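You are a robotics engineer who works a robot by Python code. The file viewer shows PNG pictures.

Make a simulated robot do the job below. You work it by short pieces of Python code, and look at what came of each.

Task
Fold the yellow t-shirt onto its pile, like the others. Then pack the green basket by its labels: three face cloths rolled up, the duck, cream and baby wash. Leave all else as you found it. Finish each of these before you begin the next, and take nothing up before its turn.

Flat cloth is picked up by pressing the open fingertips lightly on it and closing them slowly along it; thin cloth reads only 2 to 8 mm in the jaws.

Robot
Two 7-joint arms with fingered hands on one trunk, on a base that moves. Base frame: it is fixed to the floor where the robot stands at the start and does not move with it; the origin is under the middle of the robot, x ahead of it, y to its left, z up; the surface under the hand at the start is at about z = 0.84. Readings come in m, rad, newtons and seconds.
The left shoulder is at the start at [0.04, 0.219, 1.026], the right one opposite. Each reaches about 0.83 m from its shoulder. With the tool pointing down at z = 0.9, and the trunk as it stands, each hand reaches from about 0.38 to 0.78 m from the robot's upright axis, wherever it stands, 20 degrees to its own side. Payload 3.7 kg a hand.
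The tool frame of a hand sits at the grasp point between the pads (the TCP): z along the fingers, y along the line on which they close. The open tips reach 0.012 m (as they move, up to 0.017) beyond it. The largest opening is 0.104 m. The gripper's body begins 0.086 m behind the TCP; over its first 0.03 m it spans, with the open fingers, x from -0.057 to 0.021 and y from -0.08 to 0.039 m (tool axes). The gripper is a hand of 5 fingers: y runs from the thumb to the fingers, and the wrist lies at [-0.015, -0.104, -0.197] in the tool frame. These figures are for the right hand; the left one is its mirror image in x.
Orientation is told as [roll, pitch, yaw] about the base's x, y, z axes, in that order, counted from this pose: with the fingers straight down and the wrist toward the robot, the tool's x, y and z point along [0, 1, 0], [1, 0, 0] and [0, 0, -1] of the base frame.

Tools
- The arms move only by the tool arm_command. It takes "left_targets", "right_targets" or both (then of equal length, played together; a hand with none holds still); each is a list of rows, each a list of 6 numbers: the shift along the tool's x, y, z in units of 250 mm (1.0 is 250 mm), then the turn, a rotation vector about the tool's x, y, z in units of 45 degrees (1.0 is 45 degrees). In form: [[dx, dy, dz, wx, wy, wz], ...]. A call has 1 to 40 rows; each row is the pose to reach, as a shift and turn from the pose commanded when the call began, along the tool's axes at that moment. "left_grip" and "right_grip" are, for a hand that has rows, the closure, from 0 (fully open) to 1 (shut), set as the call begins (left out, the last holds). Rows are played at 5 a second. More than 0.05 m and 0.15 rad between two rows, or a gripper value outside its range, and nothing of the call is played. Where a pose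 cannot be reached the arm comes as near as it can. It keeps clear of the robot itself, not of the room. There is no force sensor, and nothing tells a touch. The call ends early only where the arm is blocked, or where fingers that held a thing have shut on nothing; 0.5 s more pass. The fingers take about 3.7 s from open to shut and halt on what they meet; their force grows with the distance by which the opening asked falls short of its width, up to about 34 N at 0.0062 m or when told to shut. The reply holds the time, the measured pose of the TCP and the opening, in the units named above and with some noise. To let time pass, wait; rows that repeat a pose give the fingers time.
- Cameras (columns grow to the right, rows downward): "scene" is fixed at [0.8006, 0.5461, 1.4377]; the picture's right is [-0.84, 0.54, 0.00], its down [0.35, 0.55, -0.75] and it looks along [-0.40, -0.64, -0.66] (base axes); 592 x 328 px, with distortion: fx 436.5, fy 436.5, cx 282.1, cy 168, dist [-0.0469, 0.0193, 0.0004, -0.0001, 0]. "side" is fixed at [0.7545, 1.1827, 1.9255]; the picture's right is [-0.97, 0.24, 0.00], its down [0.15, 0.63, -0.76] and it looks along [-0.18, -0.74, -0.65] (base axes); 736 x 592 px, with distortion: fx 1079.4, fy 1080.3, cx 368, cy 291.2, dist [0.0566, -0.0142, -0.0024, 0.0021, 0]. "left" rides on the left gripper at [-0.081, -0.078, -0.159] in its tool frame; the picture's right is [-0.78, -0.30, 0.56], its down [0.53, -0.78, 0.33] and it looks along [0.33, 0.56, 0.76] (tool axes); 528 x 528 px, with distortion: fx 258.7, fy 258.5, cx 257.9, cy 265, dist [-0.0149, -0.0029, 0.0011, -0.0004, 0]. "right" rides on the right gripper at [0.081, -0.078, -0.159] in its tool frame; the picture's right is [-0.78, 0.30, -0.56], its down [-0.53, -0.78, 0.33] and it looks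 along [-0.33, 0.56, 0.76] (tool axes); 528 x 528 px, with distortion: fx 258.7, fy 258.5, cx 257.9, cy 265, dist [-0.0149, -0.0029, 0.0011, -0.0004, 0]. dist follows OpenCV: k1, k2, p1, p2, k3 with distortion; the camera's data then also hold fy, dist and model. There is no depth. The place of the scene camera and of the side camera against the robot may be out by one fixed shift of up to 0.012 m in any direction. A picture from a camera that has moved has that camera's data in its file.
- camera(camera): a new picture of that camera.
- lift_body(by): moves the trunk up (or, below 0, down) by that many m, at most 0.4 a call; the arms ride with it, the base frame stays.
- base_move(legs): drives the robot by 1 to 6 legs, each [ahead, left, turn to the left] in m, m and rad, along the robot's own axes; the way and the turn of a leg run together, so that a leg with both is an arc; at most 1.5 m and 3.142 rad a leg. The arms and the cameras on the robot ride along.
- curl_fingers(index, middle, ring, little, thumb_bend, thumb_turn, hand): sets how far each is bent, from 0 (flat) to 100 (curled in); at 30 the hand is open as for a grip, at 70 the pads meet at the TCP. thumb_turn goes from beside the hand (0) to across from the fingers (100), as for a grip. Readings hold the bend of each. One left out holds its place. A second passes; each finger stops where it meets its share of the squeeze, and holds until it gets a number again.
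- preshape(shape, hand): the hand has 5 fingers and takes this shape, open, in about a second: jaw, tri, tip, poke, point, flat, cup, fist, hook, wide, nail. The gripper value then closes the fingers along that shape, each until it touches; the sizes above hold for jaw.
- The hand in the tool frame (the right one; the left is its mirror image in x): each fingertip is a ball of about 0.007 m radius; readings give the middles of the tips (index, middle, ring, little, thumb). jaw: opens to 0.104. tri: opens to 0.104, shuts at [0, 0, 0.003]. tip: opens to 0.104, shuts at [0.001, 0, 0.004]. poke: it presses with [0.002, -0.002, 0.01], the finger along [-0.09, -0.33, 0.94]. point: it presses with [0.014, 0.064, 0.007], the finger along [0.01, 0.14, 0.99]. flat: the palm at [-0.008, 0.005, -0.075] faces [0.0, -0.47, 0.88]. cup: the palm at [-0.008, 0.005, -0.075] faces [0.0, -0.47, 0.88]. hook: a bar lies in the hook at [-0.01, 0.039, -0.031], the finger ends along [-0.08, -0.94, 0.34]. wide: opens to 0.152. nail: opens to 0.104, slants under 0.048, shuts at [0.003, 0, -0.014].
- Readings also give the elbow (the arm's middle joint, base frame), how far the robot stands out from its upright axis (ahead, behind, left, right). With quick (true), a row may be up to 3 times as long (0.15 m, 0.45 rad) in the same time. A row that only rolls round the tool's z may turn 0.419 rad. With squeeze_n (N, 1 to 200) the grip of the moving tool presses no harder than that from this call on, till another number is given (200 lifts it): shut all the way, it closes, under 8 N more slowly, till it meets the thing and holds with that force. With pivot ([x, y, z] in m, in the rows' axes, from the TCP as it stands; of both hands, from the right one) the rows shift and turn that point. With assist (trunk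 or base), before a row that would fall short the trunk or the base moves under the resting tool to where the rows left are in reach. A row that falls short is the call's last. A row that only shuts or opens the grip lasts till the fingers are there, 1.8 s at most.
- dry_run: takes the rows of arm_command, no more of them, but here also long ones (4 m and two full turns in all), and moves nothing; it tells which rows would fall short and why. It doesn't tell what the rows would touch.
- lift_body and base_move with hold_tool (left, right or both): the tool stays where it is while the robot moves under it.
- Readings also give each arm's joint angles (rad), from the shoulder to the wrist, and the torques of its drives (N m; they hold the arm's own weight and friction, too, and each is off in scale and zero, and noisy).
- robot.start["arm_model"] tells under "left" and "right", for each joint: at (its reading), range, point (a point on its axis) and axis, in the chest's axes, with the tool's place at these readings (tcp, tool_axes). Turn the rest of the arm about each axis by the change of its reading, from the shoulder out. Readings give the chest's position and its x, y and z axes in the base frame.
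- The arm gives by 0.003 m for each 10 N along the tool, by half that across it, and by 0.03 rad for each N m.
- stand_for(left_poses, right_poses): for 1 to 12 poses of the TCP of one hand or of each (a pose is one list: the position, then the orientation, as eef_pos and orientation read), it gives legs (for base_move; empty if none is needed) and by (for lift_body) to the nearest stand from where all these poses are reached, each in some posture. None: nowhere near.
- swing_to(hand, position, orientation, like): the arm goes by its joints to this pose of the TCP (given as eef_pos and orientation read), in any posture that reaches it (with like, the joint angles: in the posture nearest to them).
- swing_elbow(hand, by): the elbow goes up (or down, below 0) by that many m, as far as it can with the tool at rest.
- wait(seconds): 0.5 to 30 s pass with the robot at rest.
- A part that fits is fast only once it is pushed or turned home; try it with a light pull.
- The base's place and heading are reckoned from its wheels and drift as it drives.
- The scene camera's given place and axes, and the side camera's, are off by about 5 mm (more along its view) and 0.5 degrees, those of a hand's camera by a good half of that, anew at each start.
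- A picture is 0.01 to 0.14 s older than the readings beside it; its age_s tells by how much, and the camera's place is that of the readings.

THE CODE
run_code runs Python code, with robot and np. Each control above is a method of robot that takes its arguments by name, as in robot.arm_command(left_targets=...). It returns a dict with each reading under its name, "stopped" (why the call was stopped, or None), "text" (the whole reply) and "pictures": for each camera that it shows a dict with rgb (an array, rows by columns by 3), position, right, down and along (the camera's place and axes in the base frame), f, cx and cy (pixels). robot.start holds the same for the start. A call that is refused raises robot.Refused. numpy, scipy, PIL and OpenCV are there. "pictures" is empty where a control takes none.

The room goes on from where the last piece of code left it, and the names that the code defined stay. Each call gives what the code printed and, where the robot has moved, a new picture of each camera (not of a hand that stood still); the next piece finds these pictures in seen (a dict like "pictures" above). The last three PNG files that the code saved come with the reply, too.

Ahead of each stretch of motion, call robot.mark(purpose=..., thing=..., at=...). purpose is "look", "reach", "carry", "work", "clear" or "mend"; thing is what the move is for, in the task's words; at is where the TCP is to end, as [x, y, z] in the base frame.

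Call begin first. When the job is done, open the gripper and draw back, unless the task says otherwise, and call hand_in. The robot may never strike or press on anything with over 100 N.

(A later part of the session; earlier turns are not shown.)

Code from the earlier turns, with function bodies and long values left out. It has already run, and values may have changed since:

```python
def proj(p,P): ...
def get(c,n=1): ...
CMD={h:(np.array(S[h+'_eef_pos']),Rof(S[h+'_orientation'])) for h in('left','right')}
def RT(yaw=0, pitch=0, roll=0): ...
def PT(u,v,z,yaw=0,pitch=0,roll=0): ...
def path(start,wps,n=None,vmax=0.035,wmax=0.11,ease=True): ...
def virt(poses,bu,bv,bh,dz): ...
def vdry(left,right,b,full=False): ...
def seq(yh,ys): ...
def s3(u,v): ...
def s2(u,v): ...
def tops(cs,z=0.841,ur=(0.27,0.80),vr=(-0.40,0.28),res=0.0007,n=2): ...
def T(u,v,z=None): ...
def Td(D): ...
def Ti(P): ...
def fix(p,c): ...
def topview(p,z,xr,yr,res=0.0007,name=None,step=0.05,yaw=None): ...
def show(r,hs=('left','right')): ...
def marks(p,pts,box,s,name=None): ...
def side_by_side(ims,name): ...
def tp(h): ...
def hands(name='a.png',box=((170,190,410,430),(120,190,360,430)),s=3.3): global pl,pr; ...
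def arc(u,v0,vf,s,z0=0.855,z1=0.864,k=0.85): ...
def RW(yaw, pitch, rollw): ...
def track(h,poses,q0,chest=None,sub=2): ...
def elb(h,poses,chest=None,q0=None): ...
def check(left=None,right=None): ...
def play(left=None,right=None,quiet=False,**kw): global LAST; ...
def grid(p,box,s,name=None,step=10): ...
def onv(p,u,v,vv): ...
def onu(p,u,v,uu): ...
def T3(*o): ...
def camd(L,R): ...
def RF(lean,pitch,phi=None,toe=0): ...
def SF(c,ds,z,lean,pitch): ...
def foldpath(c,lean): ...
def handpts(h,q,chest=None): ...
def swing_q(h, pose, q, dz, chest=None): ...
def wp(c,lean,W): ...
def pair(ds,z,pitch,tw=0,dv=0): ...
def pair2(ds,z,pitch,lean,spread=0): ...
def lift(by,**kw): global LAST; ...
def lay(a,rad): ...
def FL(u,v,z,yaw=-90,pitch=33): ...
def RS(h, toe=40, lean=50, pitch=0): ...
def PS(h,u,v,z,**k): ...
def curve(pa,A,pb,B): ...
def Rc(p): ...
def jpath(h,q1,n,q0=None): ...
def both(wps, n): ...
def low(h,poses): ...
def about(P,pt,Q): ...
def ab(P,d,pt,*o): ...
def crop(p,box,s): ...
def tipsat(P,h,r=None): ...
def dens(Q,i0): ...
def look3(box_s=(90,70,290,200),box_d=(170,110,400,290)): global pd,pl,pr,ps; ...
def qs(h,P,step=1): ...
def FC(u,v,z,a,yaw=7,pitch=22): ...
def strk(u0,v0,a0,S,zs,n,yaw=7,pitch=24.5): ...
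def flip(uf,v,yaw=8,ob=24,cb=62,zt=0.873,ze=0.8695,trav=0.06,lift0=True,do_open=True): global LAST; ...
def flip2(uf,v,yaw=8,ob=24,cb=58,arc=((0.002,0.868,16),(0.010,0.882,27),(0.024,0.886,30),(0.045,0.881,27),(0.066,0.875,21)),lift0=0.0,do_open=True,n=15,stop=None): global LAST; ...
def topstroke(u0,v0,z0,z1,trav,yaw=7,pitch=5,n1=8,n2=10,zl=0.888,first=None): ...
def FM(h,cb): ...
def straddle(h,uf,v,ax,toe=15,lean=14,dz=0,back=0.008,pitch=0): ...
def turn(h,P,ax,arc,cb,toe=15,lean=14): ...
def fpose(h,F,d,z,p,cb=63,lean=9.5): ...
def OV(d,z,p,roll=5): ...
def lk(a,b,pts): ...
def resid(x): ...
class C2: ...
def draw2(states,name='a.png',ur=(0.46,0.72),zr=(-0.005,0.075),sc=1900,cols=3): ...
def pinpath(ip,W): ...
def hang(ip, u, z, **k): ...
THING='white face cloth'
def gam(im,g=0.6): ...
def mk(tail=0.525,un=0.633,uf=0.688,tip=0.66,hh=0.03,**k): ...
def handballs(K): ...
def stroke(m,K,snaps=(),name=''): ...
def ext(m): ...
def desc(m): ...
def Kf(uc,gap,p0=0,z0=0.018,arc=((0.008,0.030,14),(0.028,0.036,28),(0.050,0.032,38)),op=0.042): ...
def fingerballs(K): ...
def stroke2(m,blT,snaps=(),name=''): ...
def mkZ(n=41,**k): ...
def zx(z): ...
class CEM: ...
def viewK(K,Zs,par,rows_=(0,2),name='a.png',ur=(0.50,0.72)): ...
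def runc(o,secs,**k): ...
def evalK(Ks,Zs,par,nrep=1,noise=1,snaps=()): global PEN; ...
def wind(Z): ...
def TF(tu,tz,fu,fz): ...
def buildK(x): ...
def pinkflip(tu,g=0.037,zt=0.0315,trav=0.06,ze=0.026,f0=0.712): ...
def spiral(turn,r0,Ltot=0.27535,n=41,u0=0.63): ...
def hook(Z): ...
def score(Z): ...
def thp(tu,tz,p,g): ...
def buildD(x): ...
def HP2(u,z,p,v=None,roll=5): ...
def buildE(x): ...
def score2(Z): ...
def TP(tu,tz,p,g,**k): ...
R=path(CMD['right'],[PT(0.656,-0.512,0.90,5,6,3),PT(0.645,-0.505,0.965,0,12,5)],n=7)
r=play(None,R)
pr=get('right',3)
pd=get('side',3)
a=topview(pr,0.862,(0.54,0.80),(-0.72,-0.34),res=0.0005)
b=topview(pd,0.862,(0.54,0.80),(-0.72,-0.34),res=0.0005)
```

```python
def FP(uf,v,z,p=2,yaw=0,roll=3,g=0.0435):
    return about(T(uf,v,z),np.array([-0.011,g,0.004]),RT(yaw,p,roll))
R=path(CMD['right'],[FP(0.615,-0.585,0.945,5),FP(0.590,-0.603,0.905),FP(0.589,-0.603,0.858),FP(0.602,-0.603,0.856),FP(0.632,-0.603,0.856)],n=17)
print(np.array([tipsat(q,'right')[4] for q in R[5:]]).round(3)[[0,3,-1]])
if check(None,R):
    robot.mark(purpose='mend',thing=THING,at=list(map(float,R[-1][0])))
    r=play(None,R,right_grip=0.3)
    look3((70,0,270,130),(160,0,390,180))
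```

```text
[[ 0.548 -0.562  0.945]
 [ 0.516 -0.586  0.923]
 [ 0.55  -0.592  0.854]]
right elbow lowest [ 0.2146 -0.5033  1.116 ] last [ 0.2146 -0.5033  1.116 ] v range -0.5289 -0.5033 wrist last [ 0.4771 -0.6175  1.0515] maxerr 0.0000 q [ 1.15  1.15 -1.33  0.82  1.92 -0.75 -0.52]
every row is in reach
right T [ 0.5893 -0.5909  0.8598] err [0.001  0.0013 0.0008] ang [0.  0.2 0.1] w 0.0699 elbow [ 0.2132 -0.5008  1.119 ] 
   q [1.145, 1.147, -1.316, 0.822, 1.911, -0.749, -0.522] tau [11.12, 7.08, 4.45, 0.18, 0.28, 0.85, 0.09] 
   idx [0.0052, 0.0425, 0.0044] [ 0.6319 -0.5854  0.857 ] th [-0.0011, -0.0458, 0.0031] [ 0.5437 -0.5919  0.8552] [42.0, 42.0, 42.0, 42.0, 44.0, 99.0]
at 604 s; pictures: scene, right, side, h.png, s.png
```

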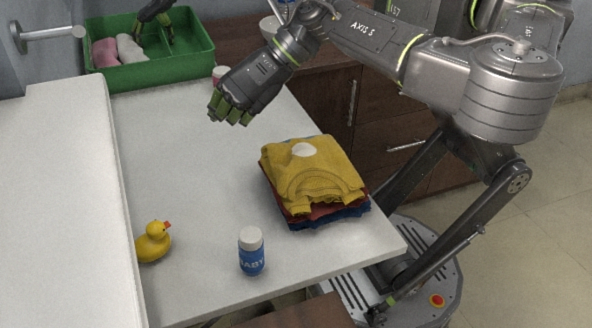

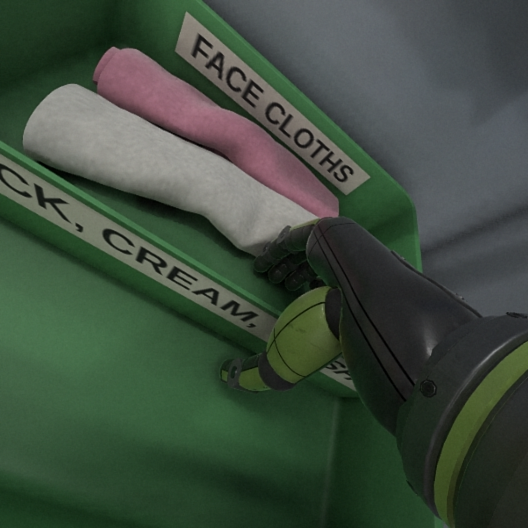

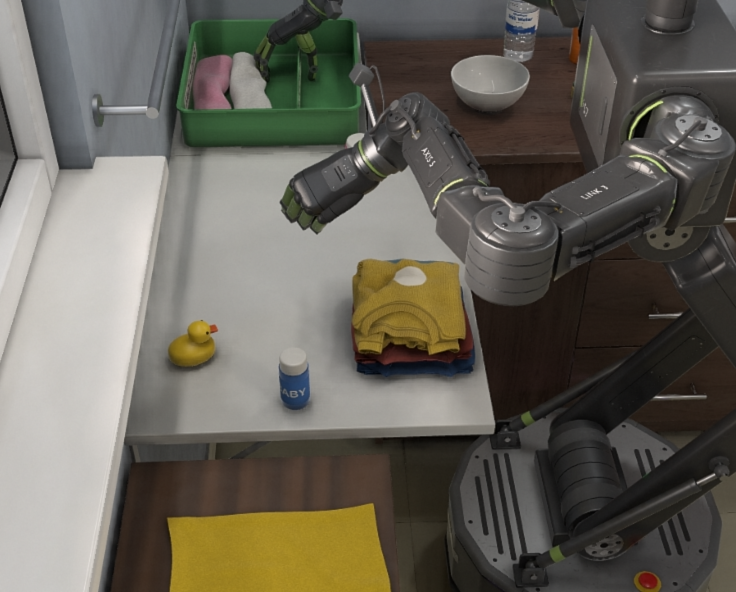

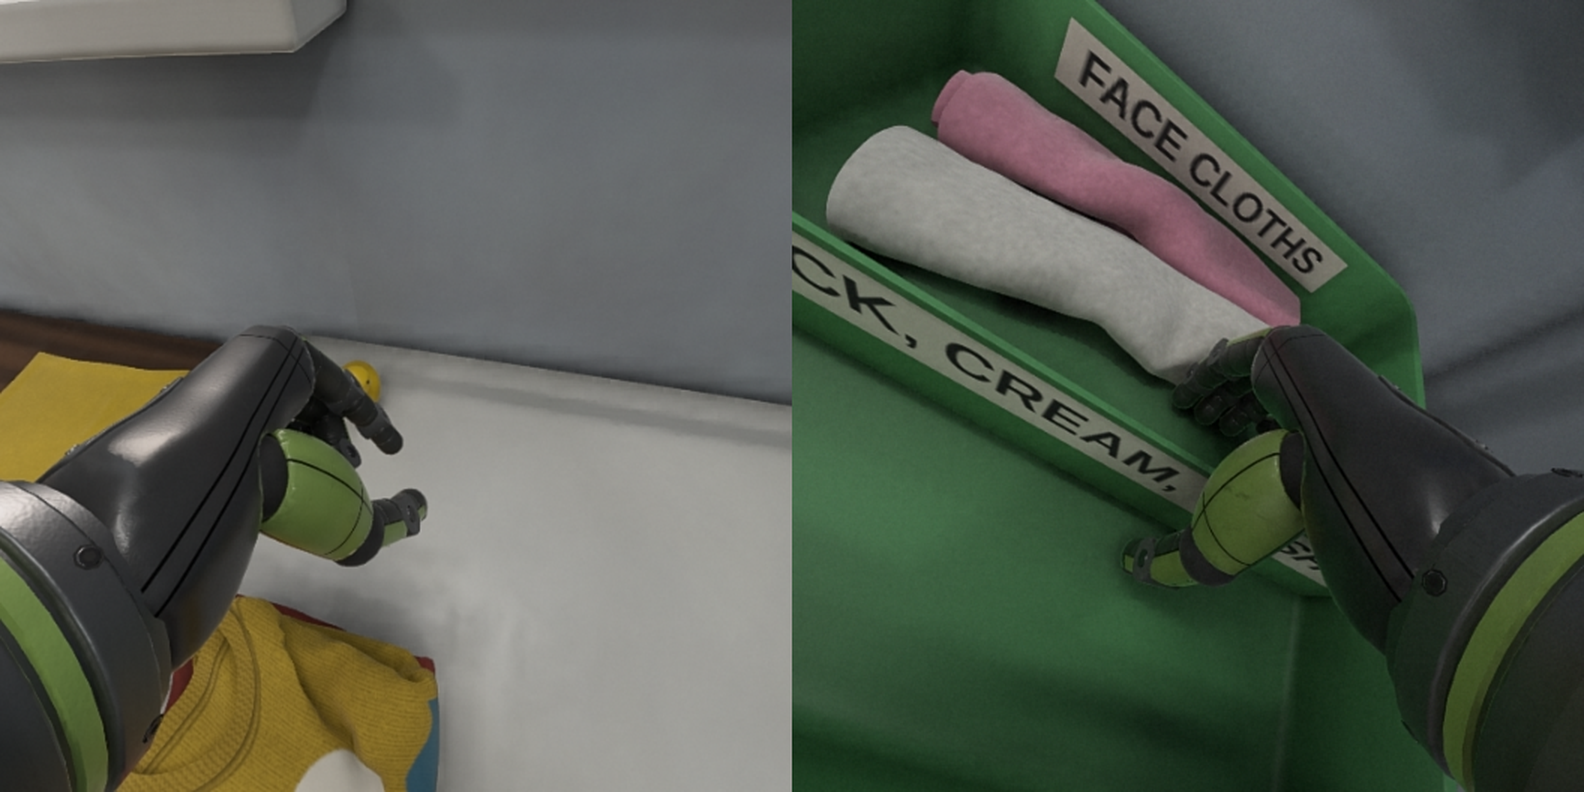

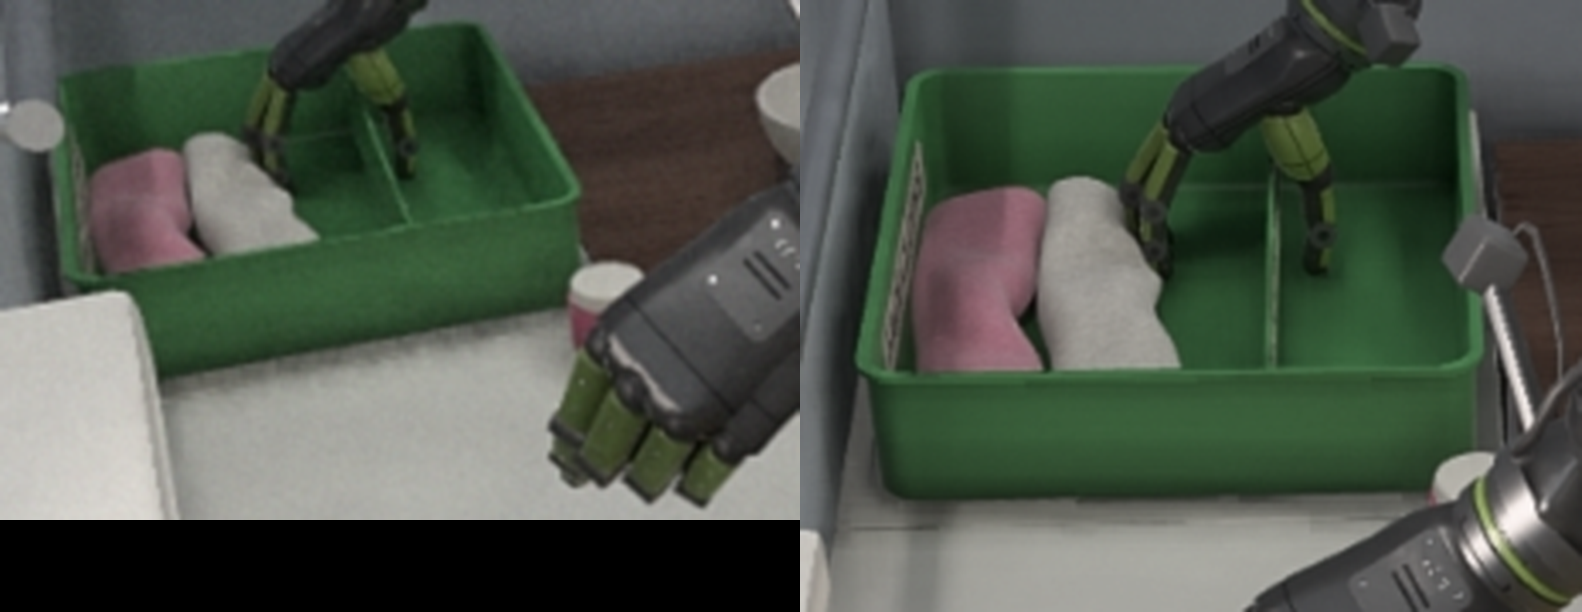

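```python
pr=get('right',3); pd=get('side',4)
a=topview(pd,0.92,(0.42,0.80),(-0.74,-0.32),res=0.0005); b=topview(pr,0.905,(0.42,0.80),(-0.74,-0.32),res=0.0005); side_by_side([gam(a,0.8),gam(b,0.8)],'a.png')
b=topview(pr,0.862,(0.54,0.80),(-0.72,-0.34),res=0.0005,name='b.png')
```

```text
at 604 s; pictures: a.png, b.png
```

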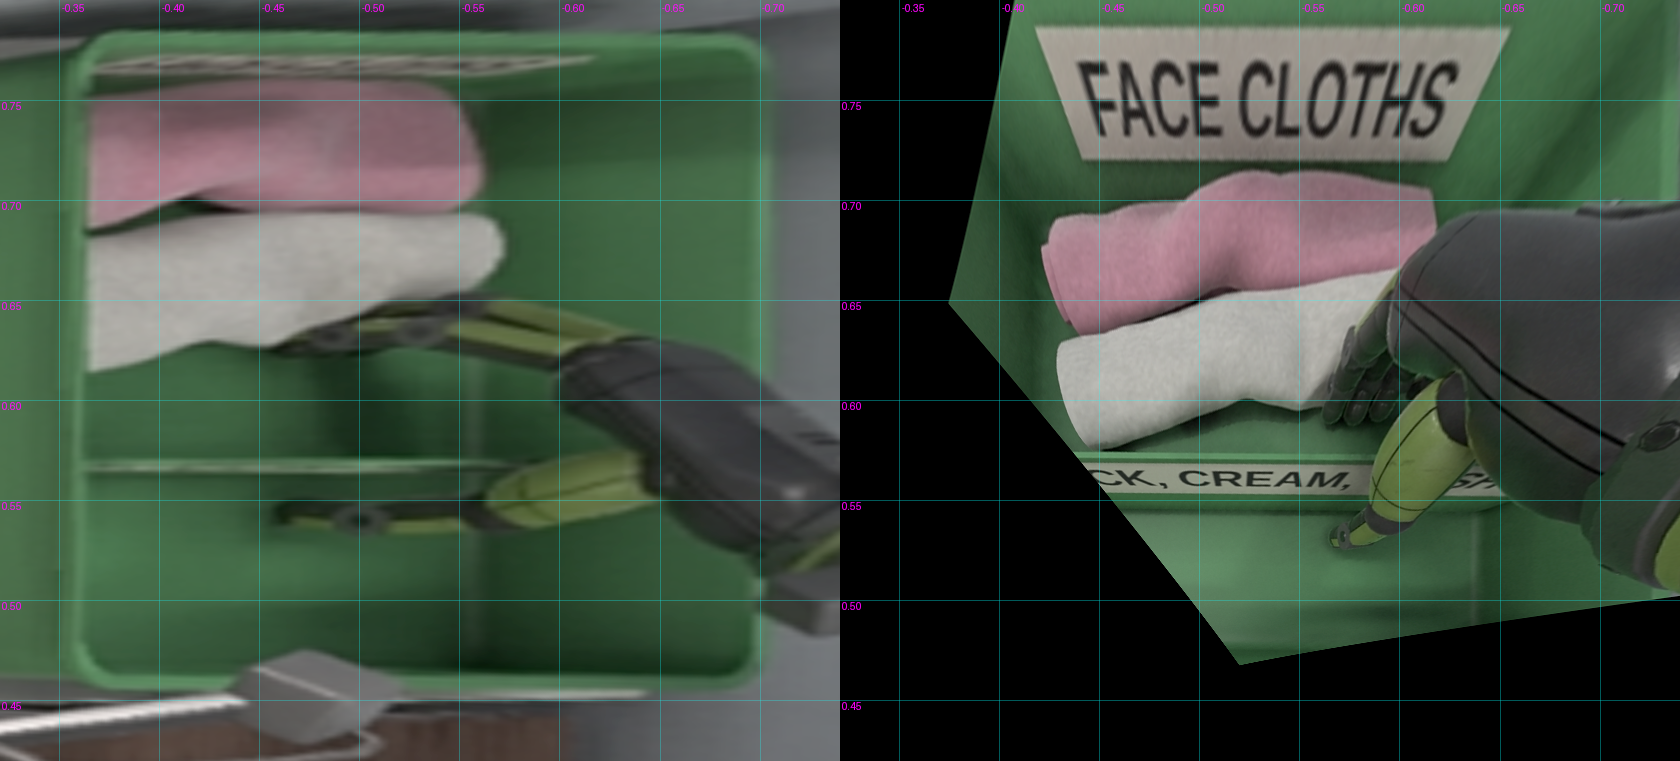

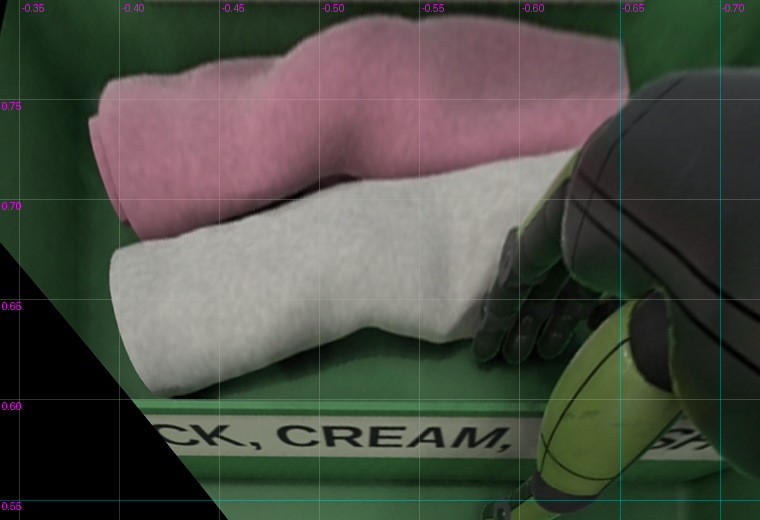

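```python
R=path(CMD['right'],[FP(0.622,-0.60,0.866),FP(0.610,-0.57,0.897),FP(0.596,-0.47,0.90),FP(0.591,-0.436,0.888),FP(0.591,-0.433,0.859),FP(0.603,-0.433,0.856),FP(0.632,-0.433,0.856),FP(0.622,-0.433,0.868),FP(0.618,-0.44,0.93),FP(0.63,-0.45,0.975,6)],n=30)
if check(None,R):
    r=play(None,R)
    look3((70,0,270,130),(160,0,390,180))
    pr=get('right',3); b=topview(pr,0.862,(0.54,0.80),(-0.72,-0.34),res=0.0005,name='b.png')
```

```text
right elbow lowest [ 0.2029 -0.51    1.1223] last [ 0.1747 -0.5249  1.1581] v range -0.5297 -0.51 wrist last [ 0.4618 -0.4645  1.1592] maxerr 0.0000 q [ 1.37  1.32 -1.37  1.6   1.32 -0.85  0.36]
every row is in reach
right T [ 0.5864 -0.4384  0.9759] err [0.0001 0.0008 0.0009] ang [-0.1  0.4 -0.2] w 0.0699 elbow [ 0.1735 -0.522   1.1581] 
   q [1.374, 1.318, -1.363, 1.595, 1.325, -0.862, 0.365] tau [9.94, 2.44, 6.69, -0.1, -0.15, 0.96, 0.04] 
   idx [0.0052, 0.0425, 0.0044] [ 0.6291 -0.4331  0.976 ] th [-0.0011, -0.0458, 0.0031] [ 0.5411 -0.4391  0.9682] [42.0, 42.0, 42.0, 42.0, 44.0, 99.0]
at 610 s; pictures: scene, right, side, h.png, s.png, b.png
```

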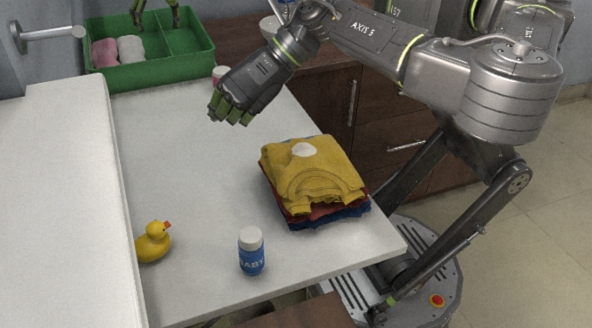

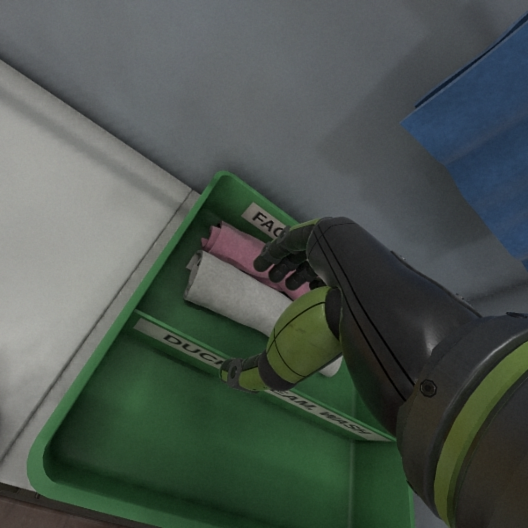

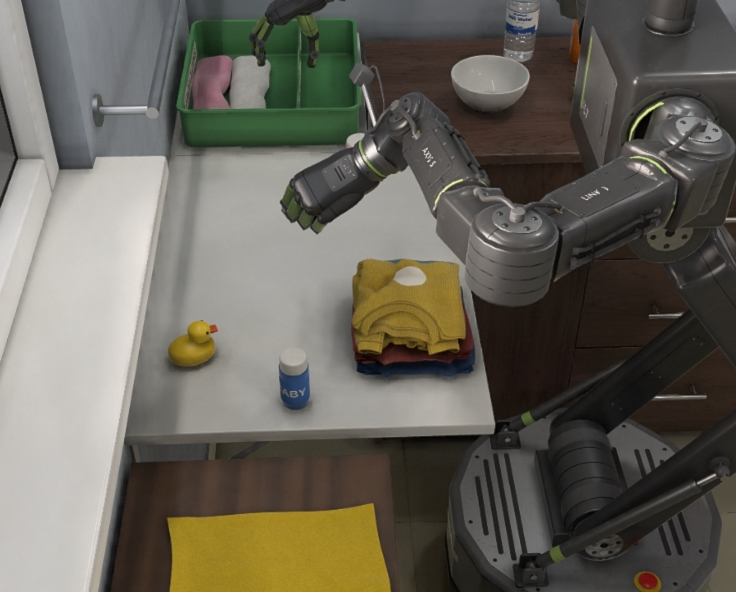

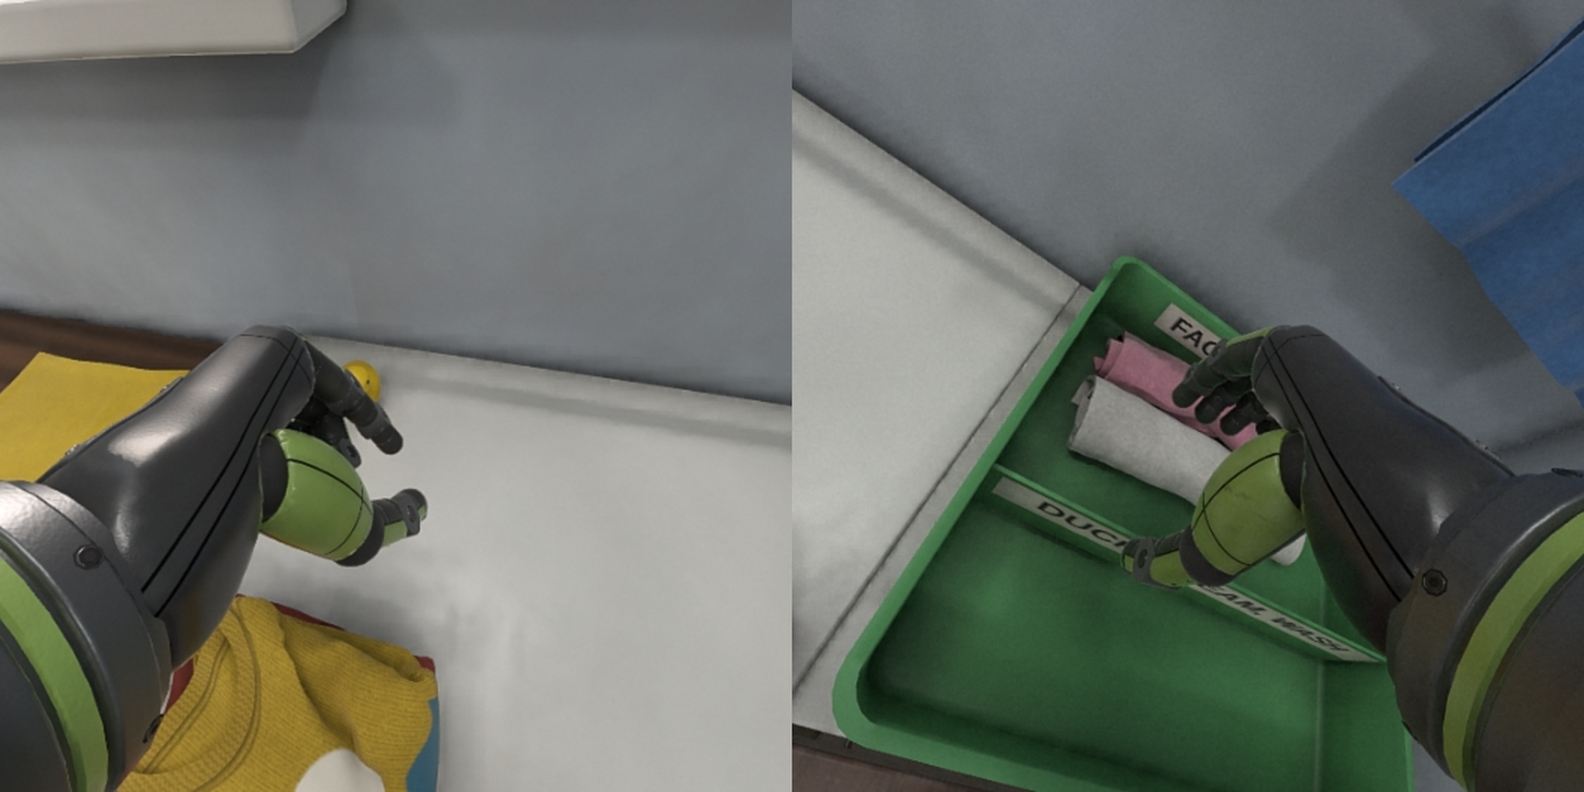

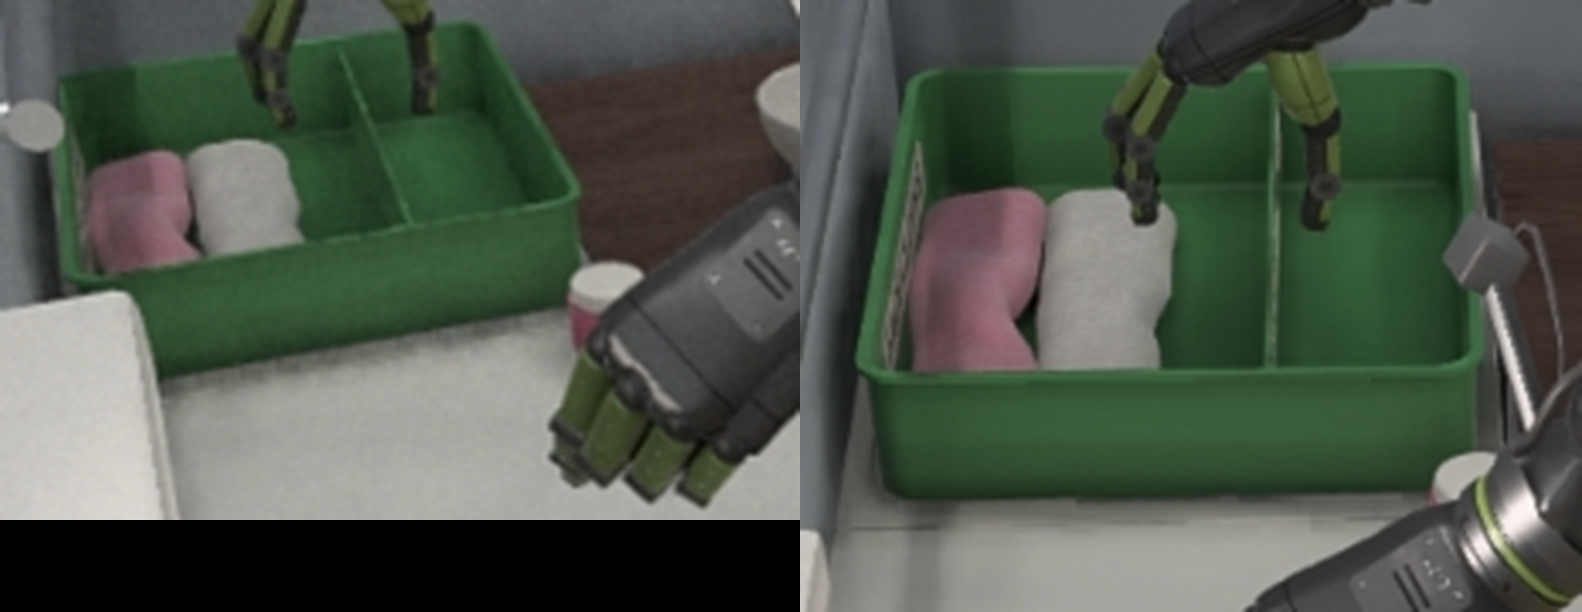

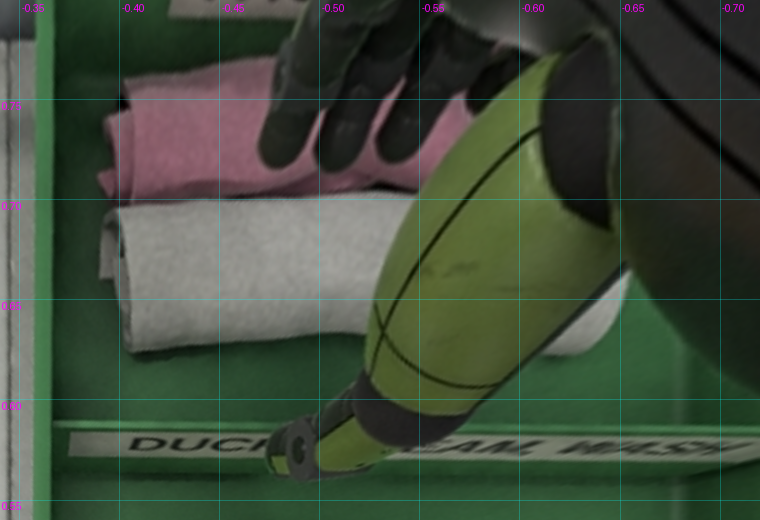

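```python
THING='blue face cloth'
R=path(CMD['right'],[PT(0.595,-0.455,1.11,0,18,3),PT(0.635,-0.48,1.235,0,32,2),PT(0.692,-0.487,1.268,0,36,2)],n=14)
R2=path(R[-1],[PT(0.733,-0.487,1.213,0,36,2)],n=4); R3=path(R2[-1],[PT(0.733,-0.21,1.213,0,36,2)],n=14)
if check(None,R+R2+R3):
    robot.mark(purpose='reach',thing=THING,at=list(map(float,R2[-1][0])))
    r=play(None,R,right_grip=0.5)
    look3((70,0,270,130),(160,0,390,180))
```

```text
right elbow lowest [ 0.17   -0.5259  1.1602] last [ 0.3294 -0.4122  1.2005] v range -0.5292 -0.4122 wrist last [ 0.5329 -0.2318  1.3106] maxerr 0.0000 q [ 1.66  0.7  -1.25  1.48  0.7  -1.02  0.89]
every row is in reach
right T [ 0.6927 -0.4853  1.2681] err [0.0007 0.0017 0.0001] ang [0.1 0.2 0.1] w 0.0518 elbow [ 0.2411 -0.4882  1.2139] 
   q [1.759, 1.065, -1.138, 1.108, 1.4, -0.869, 0.002] tau [12.05, -1.86, 4.89, 1.0, 0.02, 1.26, 0.14] 
   idx [0.0057, 0.0332, 0.004] [ 0.7218 -0.4794  1.2845] th [-0.0006, -0.034, 0.0036] [ 0.6673 -0.4858  1.2453] [50.0, 50.0, 50.0, 50.0, 50.0, 100.0]
at 614 s; pictures: scene, right, side, h.png, s.png
```

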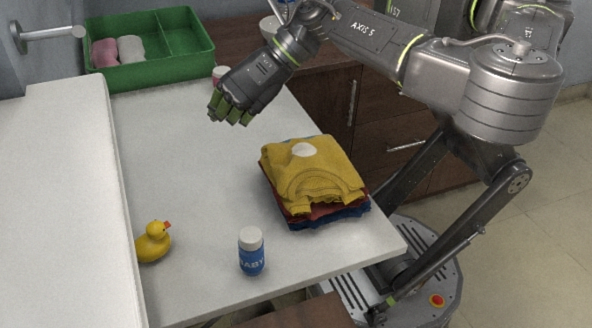

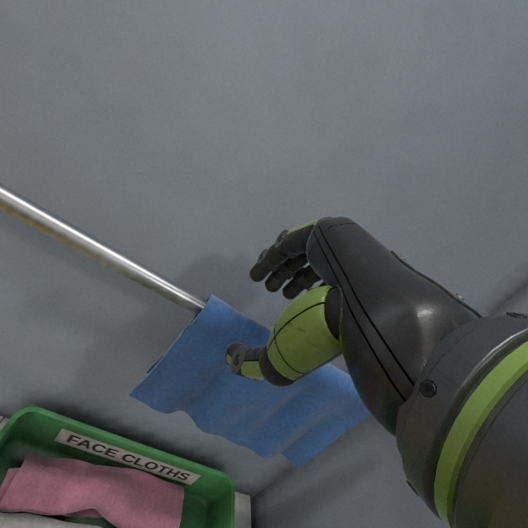

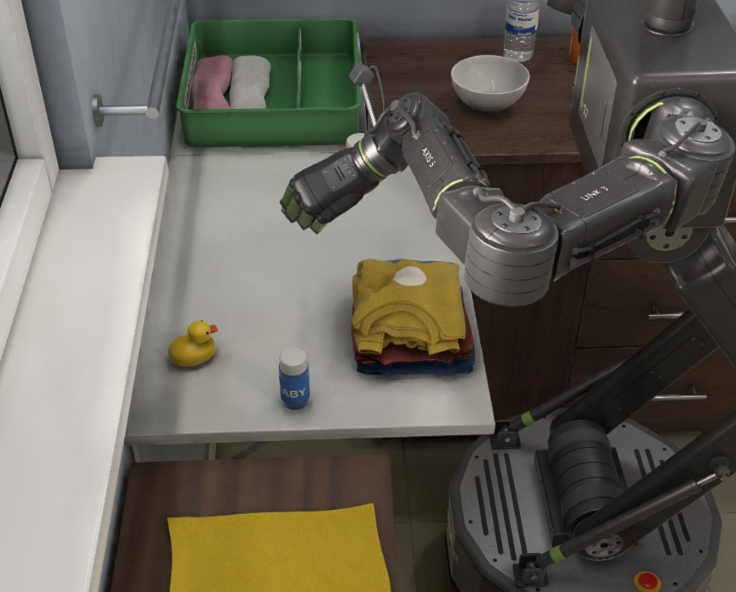

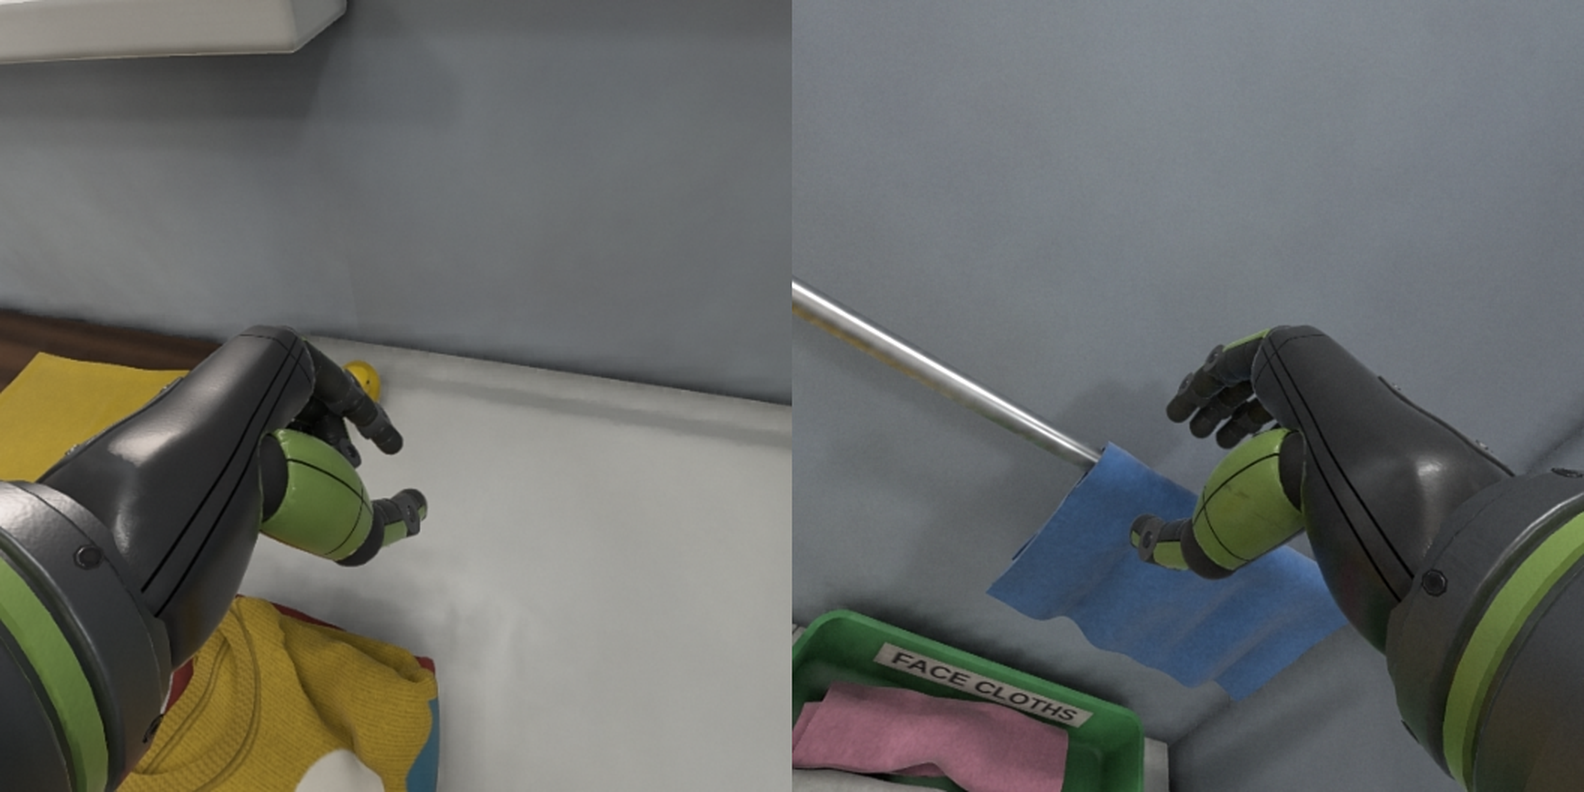

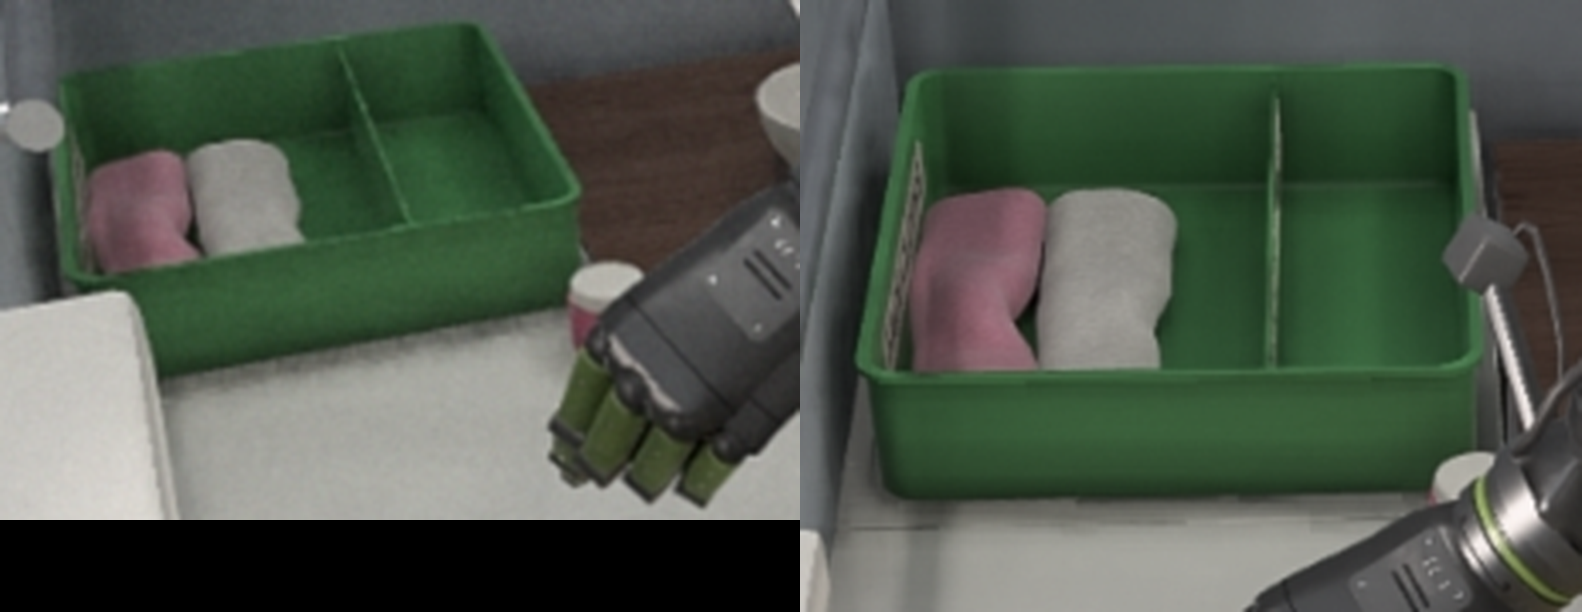

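```python
pr=get('right',2); pd=get('side',3); ps=get('scene',3)
side_by_side([grid(pr,(0,170,240,410),3.5),gam(grid(pd,(130,0,210,130),6.5),0.8)],'a.png')
print('end',T3((ps,78.5,31.5),(pd,152.5,112.5)))
for px in ((0,197),(100,252),(200,306)): print([onu(pr,*px,uu) for uu in (0.725,0.731,0.737)])
print([proj(pd,T(0.731,v_,1.215))[0].round(1) for v_ in (0.08,0,-0.1,-0.15)],[proj(pr,T(0.731,v_,1.215))[0].round(1) for v_ in (-0.25,-0.35,-0.45)])
```

```text
end (array([0.7306, 0.1379, 1.2164]), [0.0004, 0.0004])
[array([ 0.725 , -0.2957,  1.2254]), array([ 0.731 , -0.2922,  1.2214]), array([ 0.737 , -0.2886,  1.2175])]
[array([ 0.725 , -0.3687,  1.2258]), array([ 0.731 , -0.3674,  1.2219]), array([ 0.737 , -0.3661,  1.2179])]
[array([ 0.725 , -0.4585,  1.2268]), array([ 0.731 , -0.46  ,  1.2229]), array([ 0.737 , -0.4615,  1.219 ])]
[array([157.1,  89.5]), array([163.5,  58.8]), array([170.8,  23.9]), array([174.2,   7.6])] [array([-65.3, 169.1]), array([ 75.2, 246.7]), array([185.8, 306.7])]
at 614 s; pictures: a.png
```

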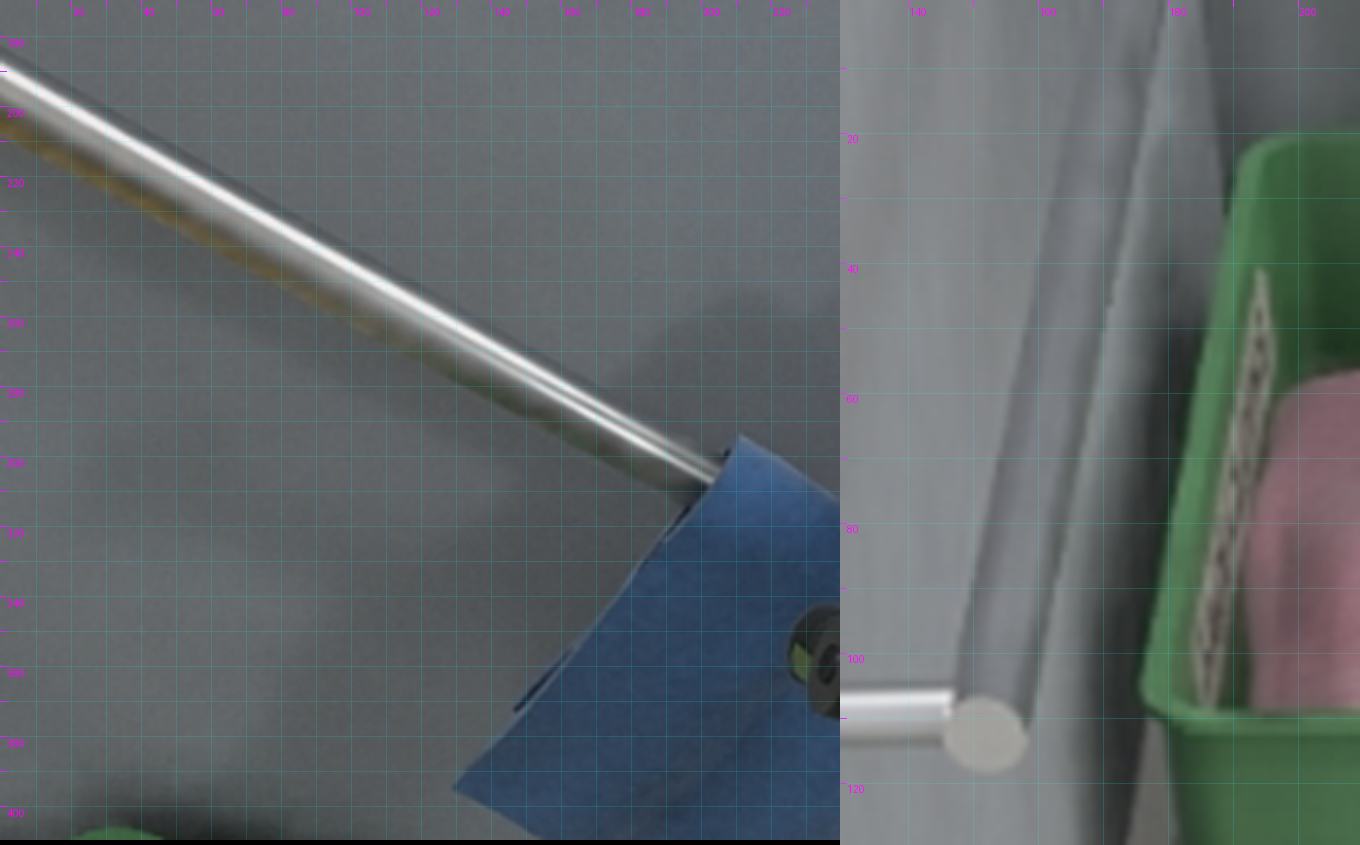

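```python
R=path(CMD['right'],[PT(0.735,-0.487,1.220,0,36,2)],n=5)
r=play(None,R,quiet=True,right_grip=0.58)
r=play(None,[CMD['right']]*7,right_grip=0.80,squeeze_n=2.5)
print(r['right_fingertips'])
pr=get('right',1); crop(pr,(130,200,390,440),4).save('a.png')
```

```text
right T [ 0.7349 -0.4851  1.2204] err [-0.0001  0.0019  0.0004] ang [0.1 0.2 0.1] w 0.0215 elbow [ 0.2666 -0.4721  1.1991] 
   q [1.658, 0.977, -1.129, 0.97, 1.424, -0.75, -0.084] tau [14.72, -0.23, 5.24, 1.67, 0.1, 1.51, 0.07] 
   idx [0.0062, 0.0175, 0.0048] [ 0.7517 -0.4787  1.2269] th [-0.0002, -0.0195, 0.0027] [ 0.7206 -0.4852  1.2068] [62.0, 62.0, 62.0, 62.0, 62.0, 100.0]
[[0.0062, 0.0175, 0.0048], [-0.011, 0.017, 0.0033], [-0.0274, 0.018, -0.0005], [-0.0429, 0.0209, -0.0118], [-0.0002, -0.0195, 0.0027]]
at 619 s; pictures: scene, right, side, a.png
```

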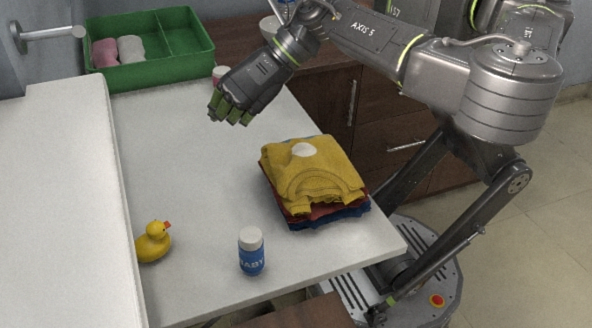

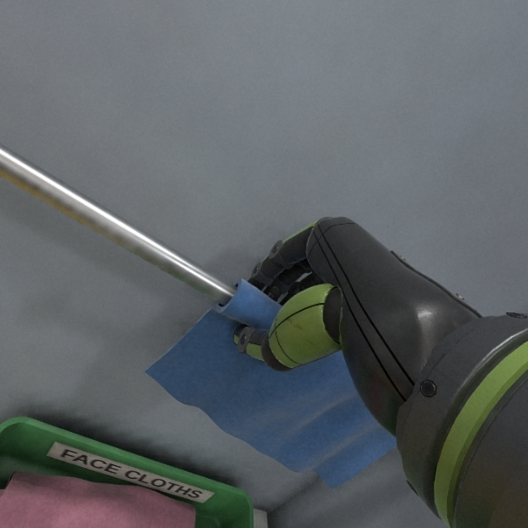

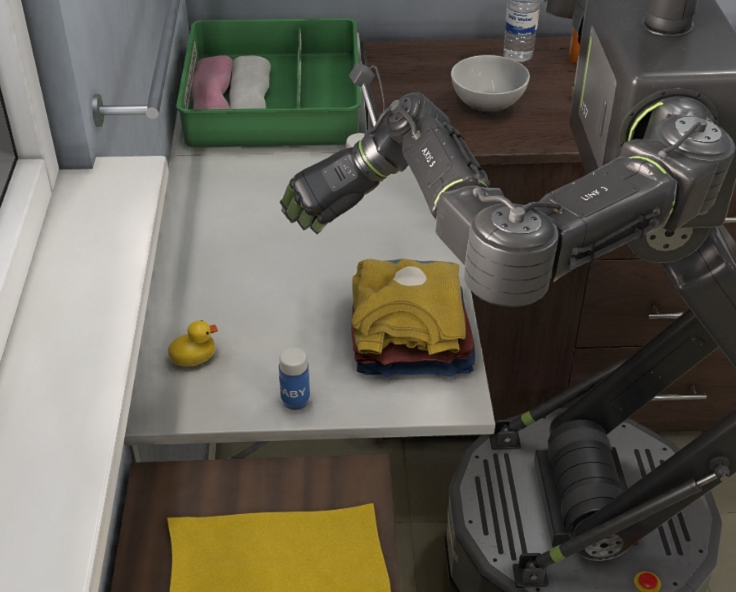

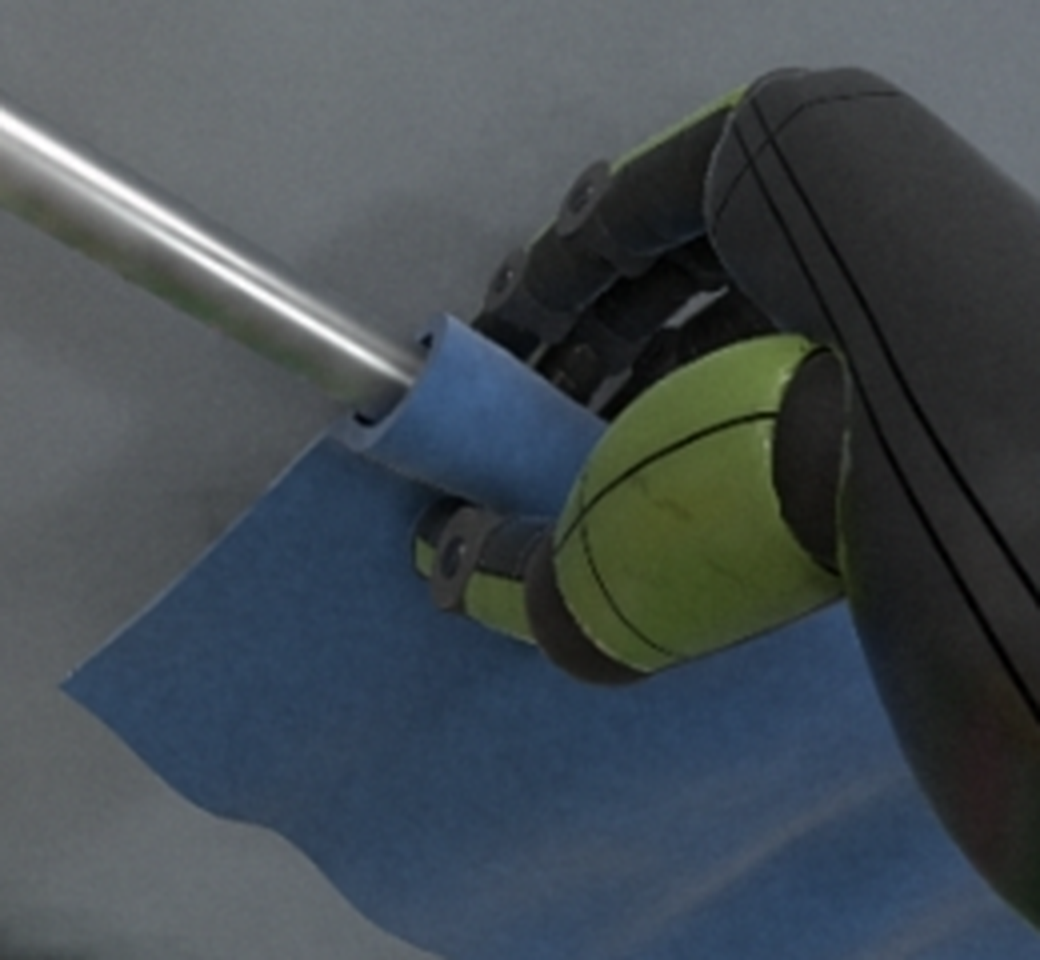

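```python
robot.mark(purpose='work',thing=THING,at=list(map(float,T(0.733,-0.21,1.22))))
R=path(CMD['right'],[PT(0.7347,-0.45,1.220,0,36,2)],n=4)
r=play(None,R)
pr=get('right',1); crop(pr,(100,200,420,520),3.2).save('a.png')
```

```text
right T [ 0.7343 -0.4486  1.2211] err [-0.0004  0.0014  0.0011] ang [0.1 0.2 0.1] w 0.0207 elbow [ 0.264  -0.4744  1.2011] 
   q [1.679, 0.99, -1.203, 1.105, 1.323, -0.735, 0.112] tau [14.31, -0.83, 6.03, 0.77, 0.13, 1.51, 0.05] 
   idx [0.0062, 0.0175, 0.0048] [ 0.7511 -0.4422  1.2276] th [-0.0001, -0.0179, 0.0028] [ 0.7214 -0.4486  1.2084] [62.0, 62.0, 62.0, 62.0, 62.0, 100.0]
at 621 s; pictures: scene, right, side, a.png
```

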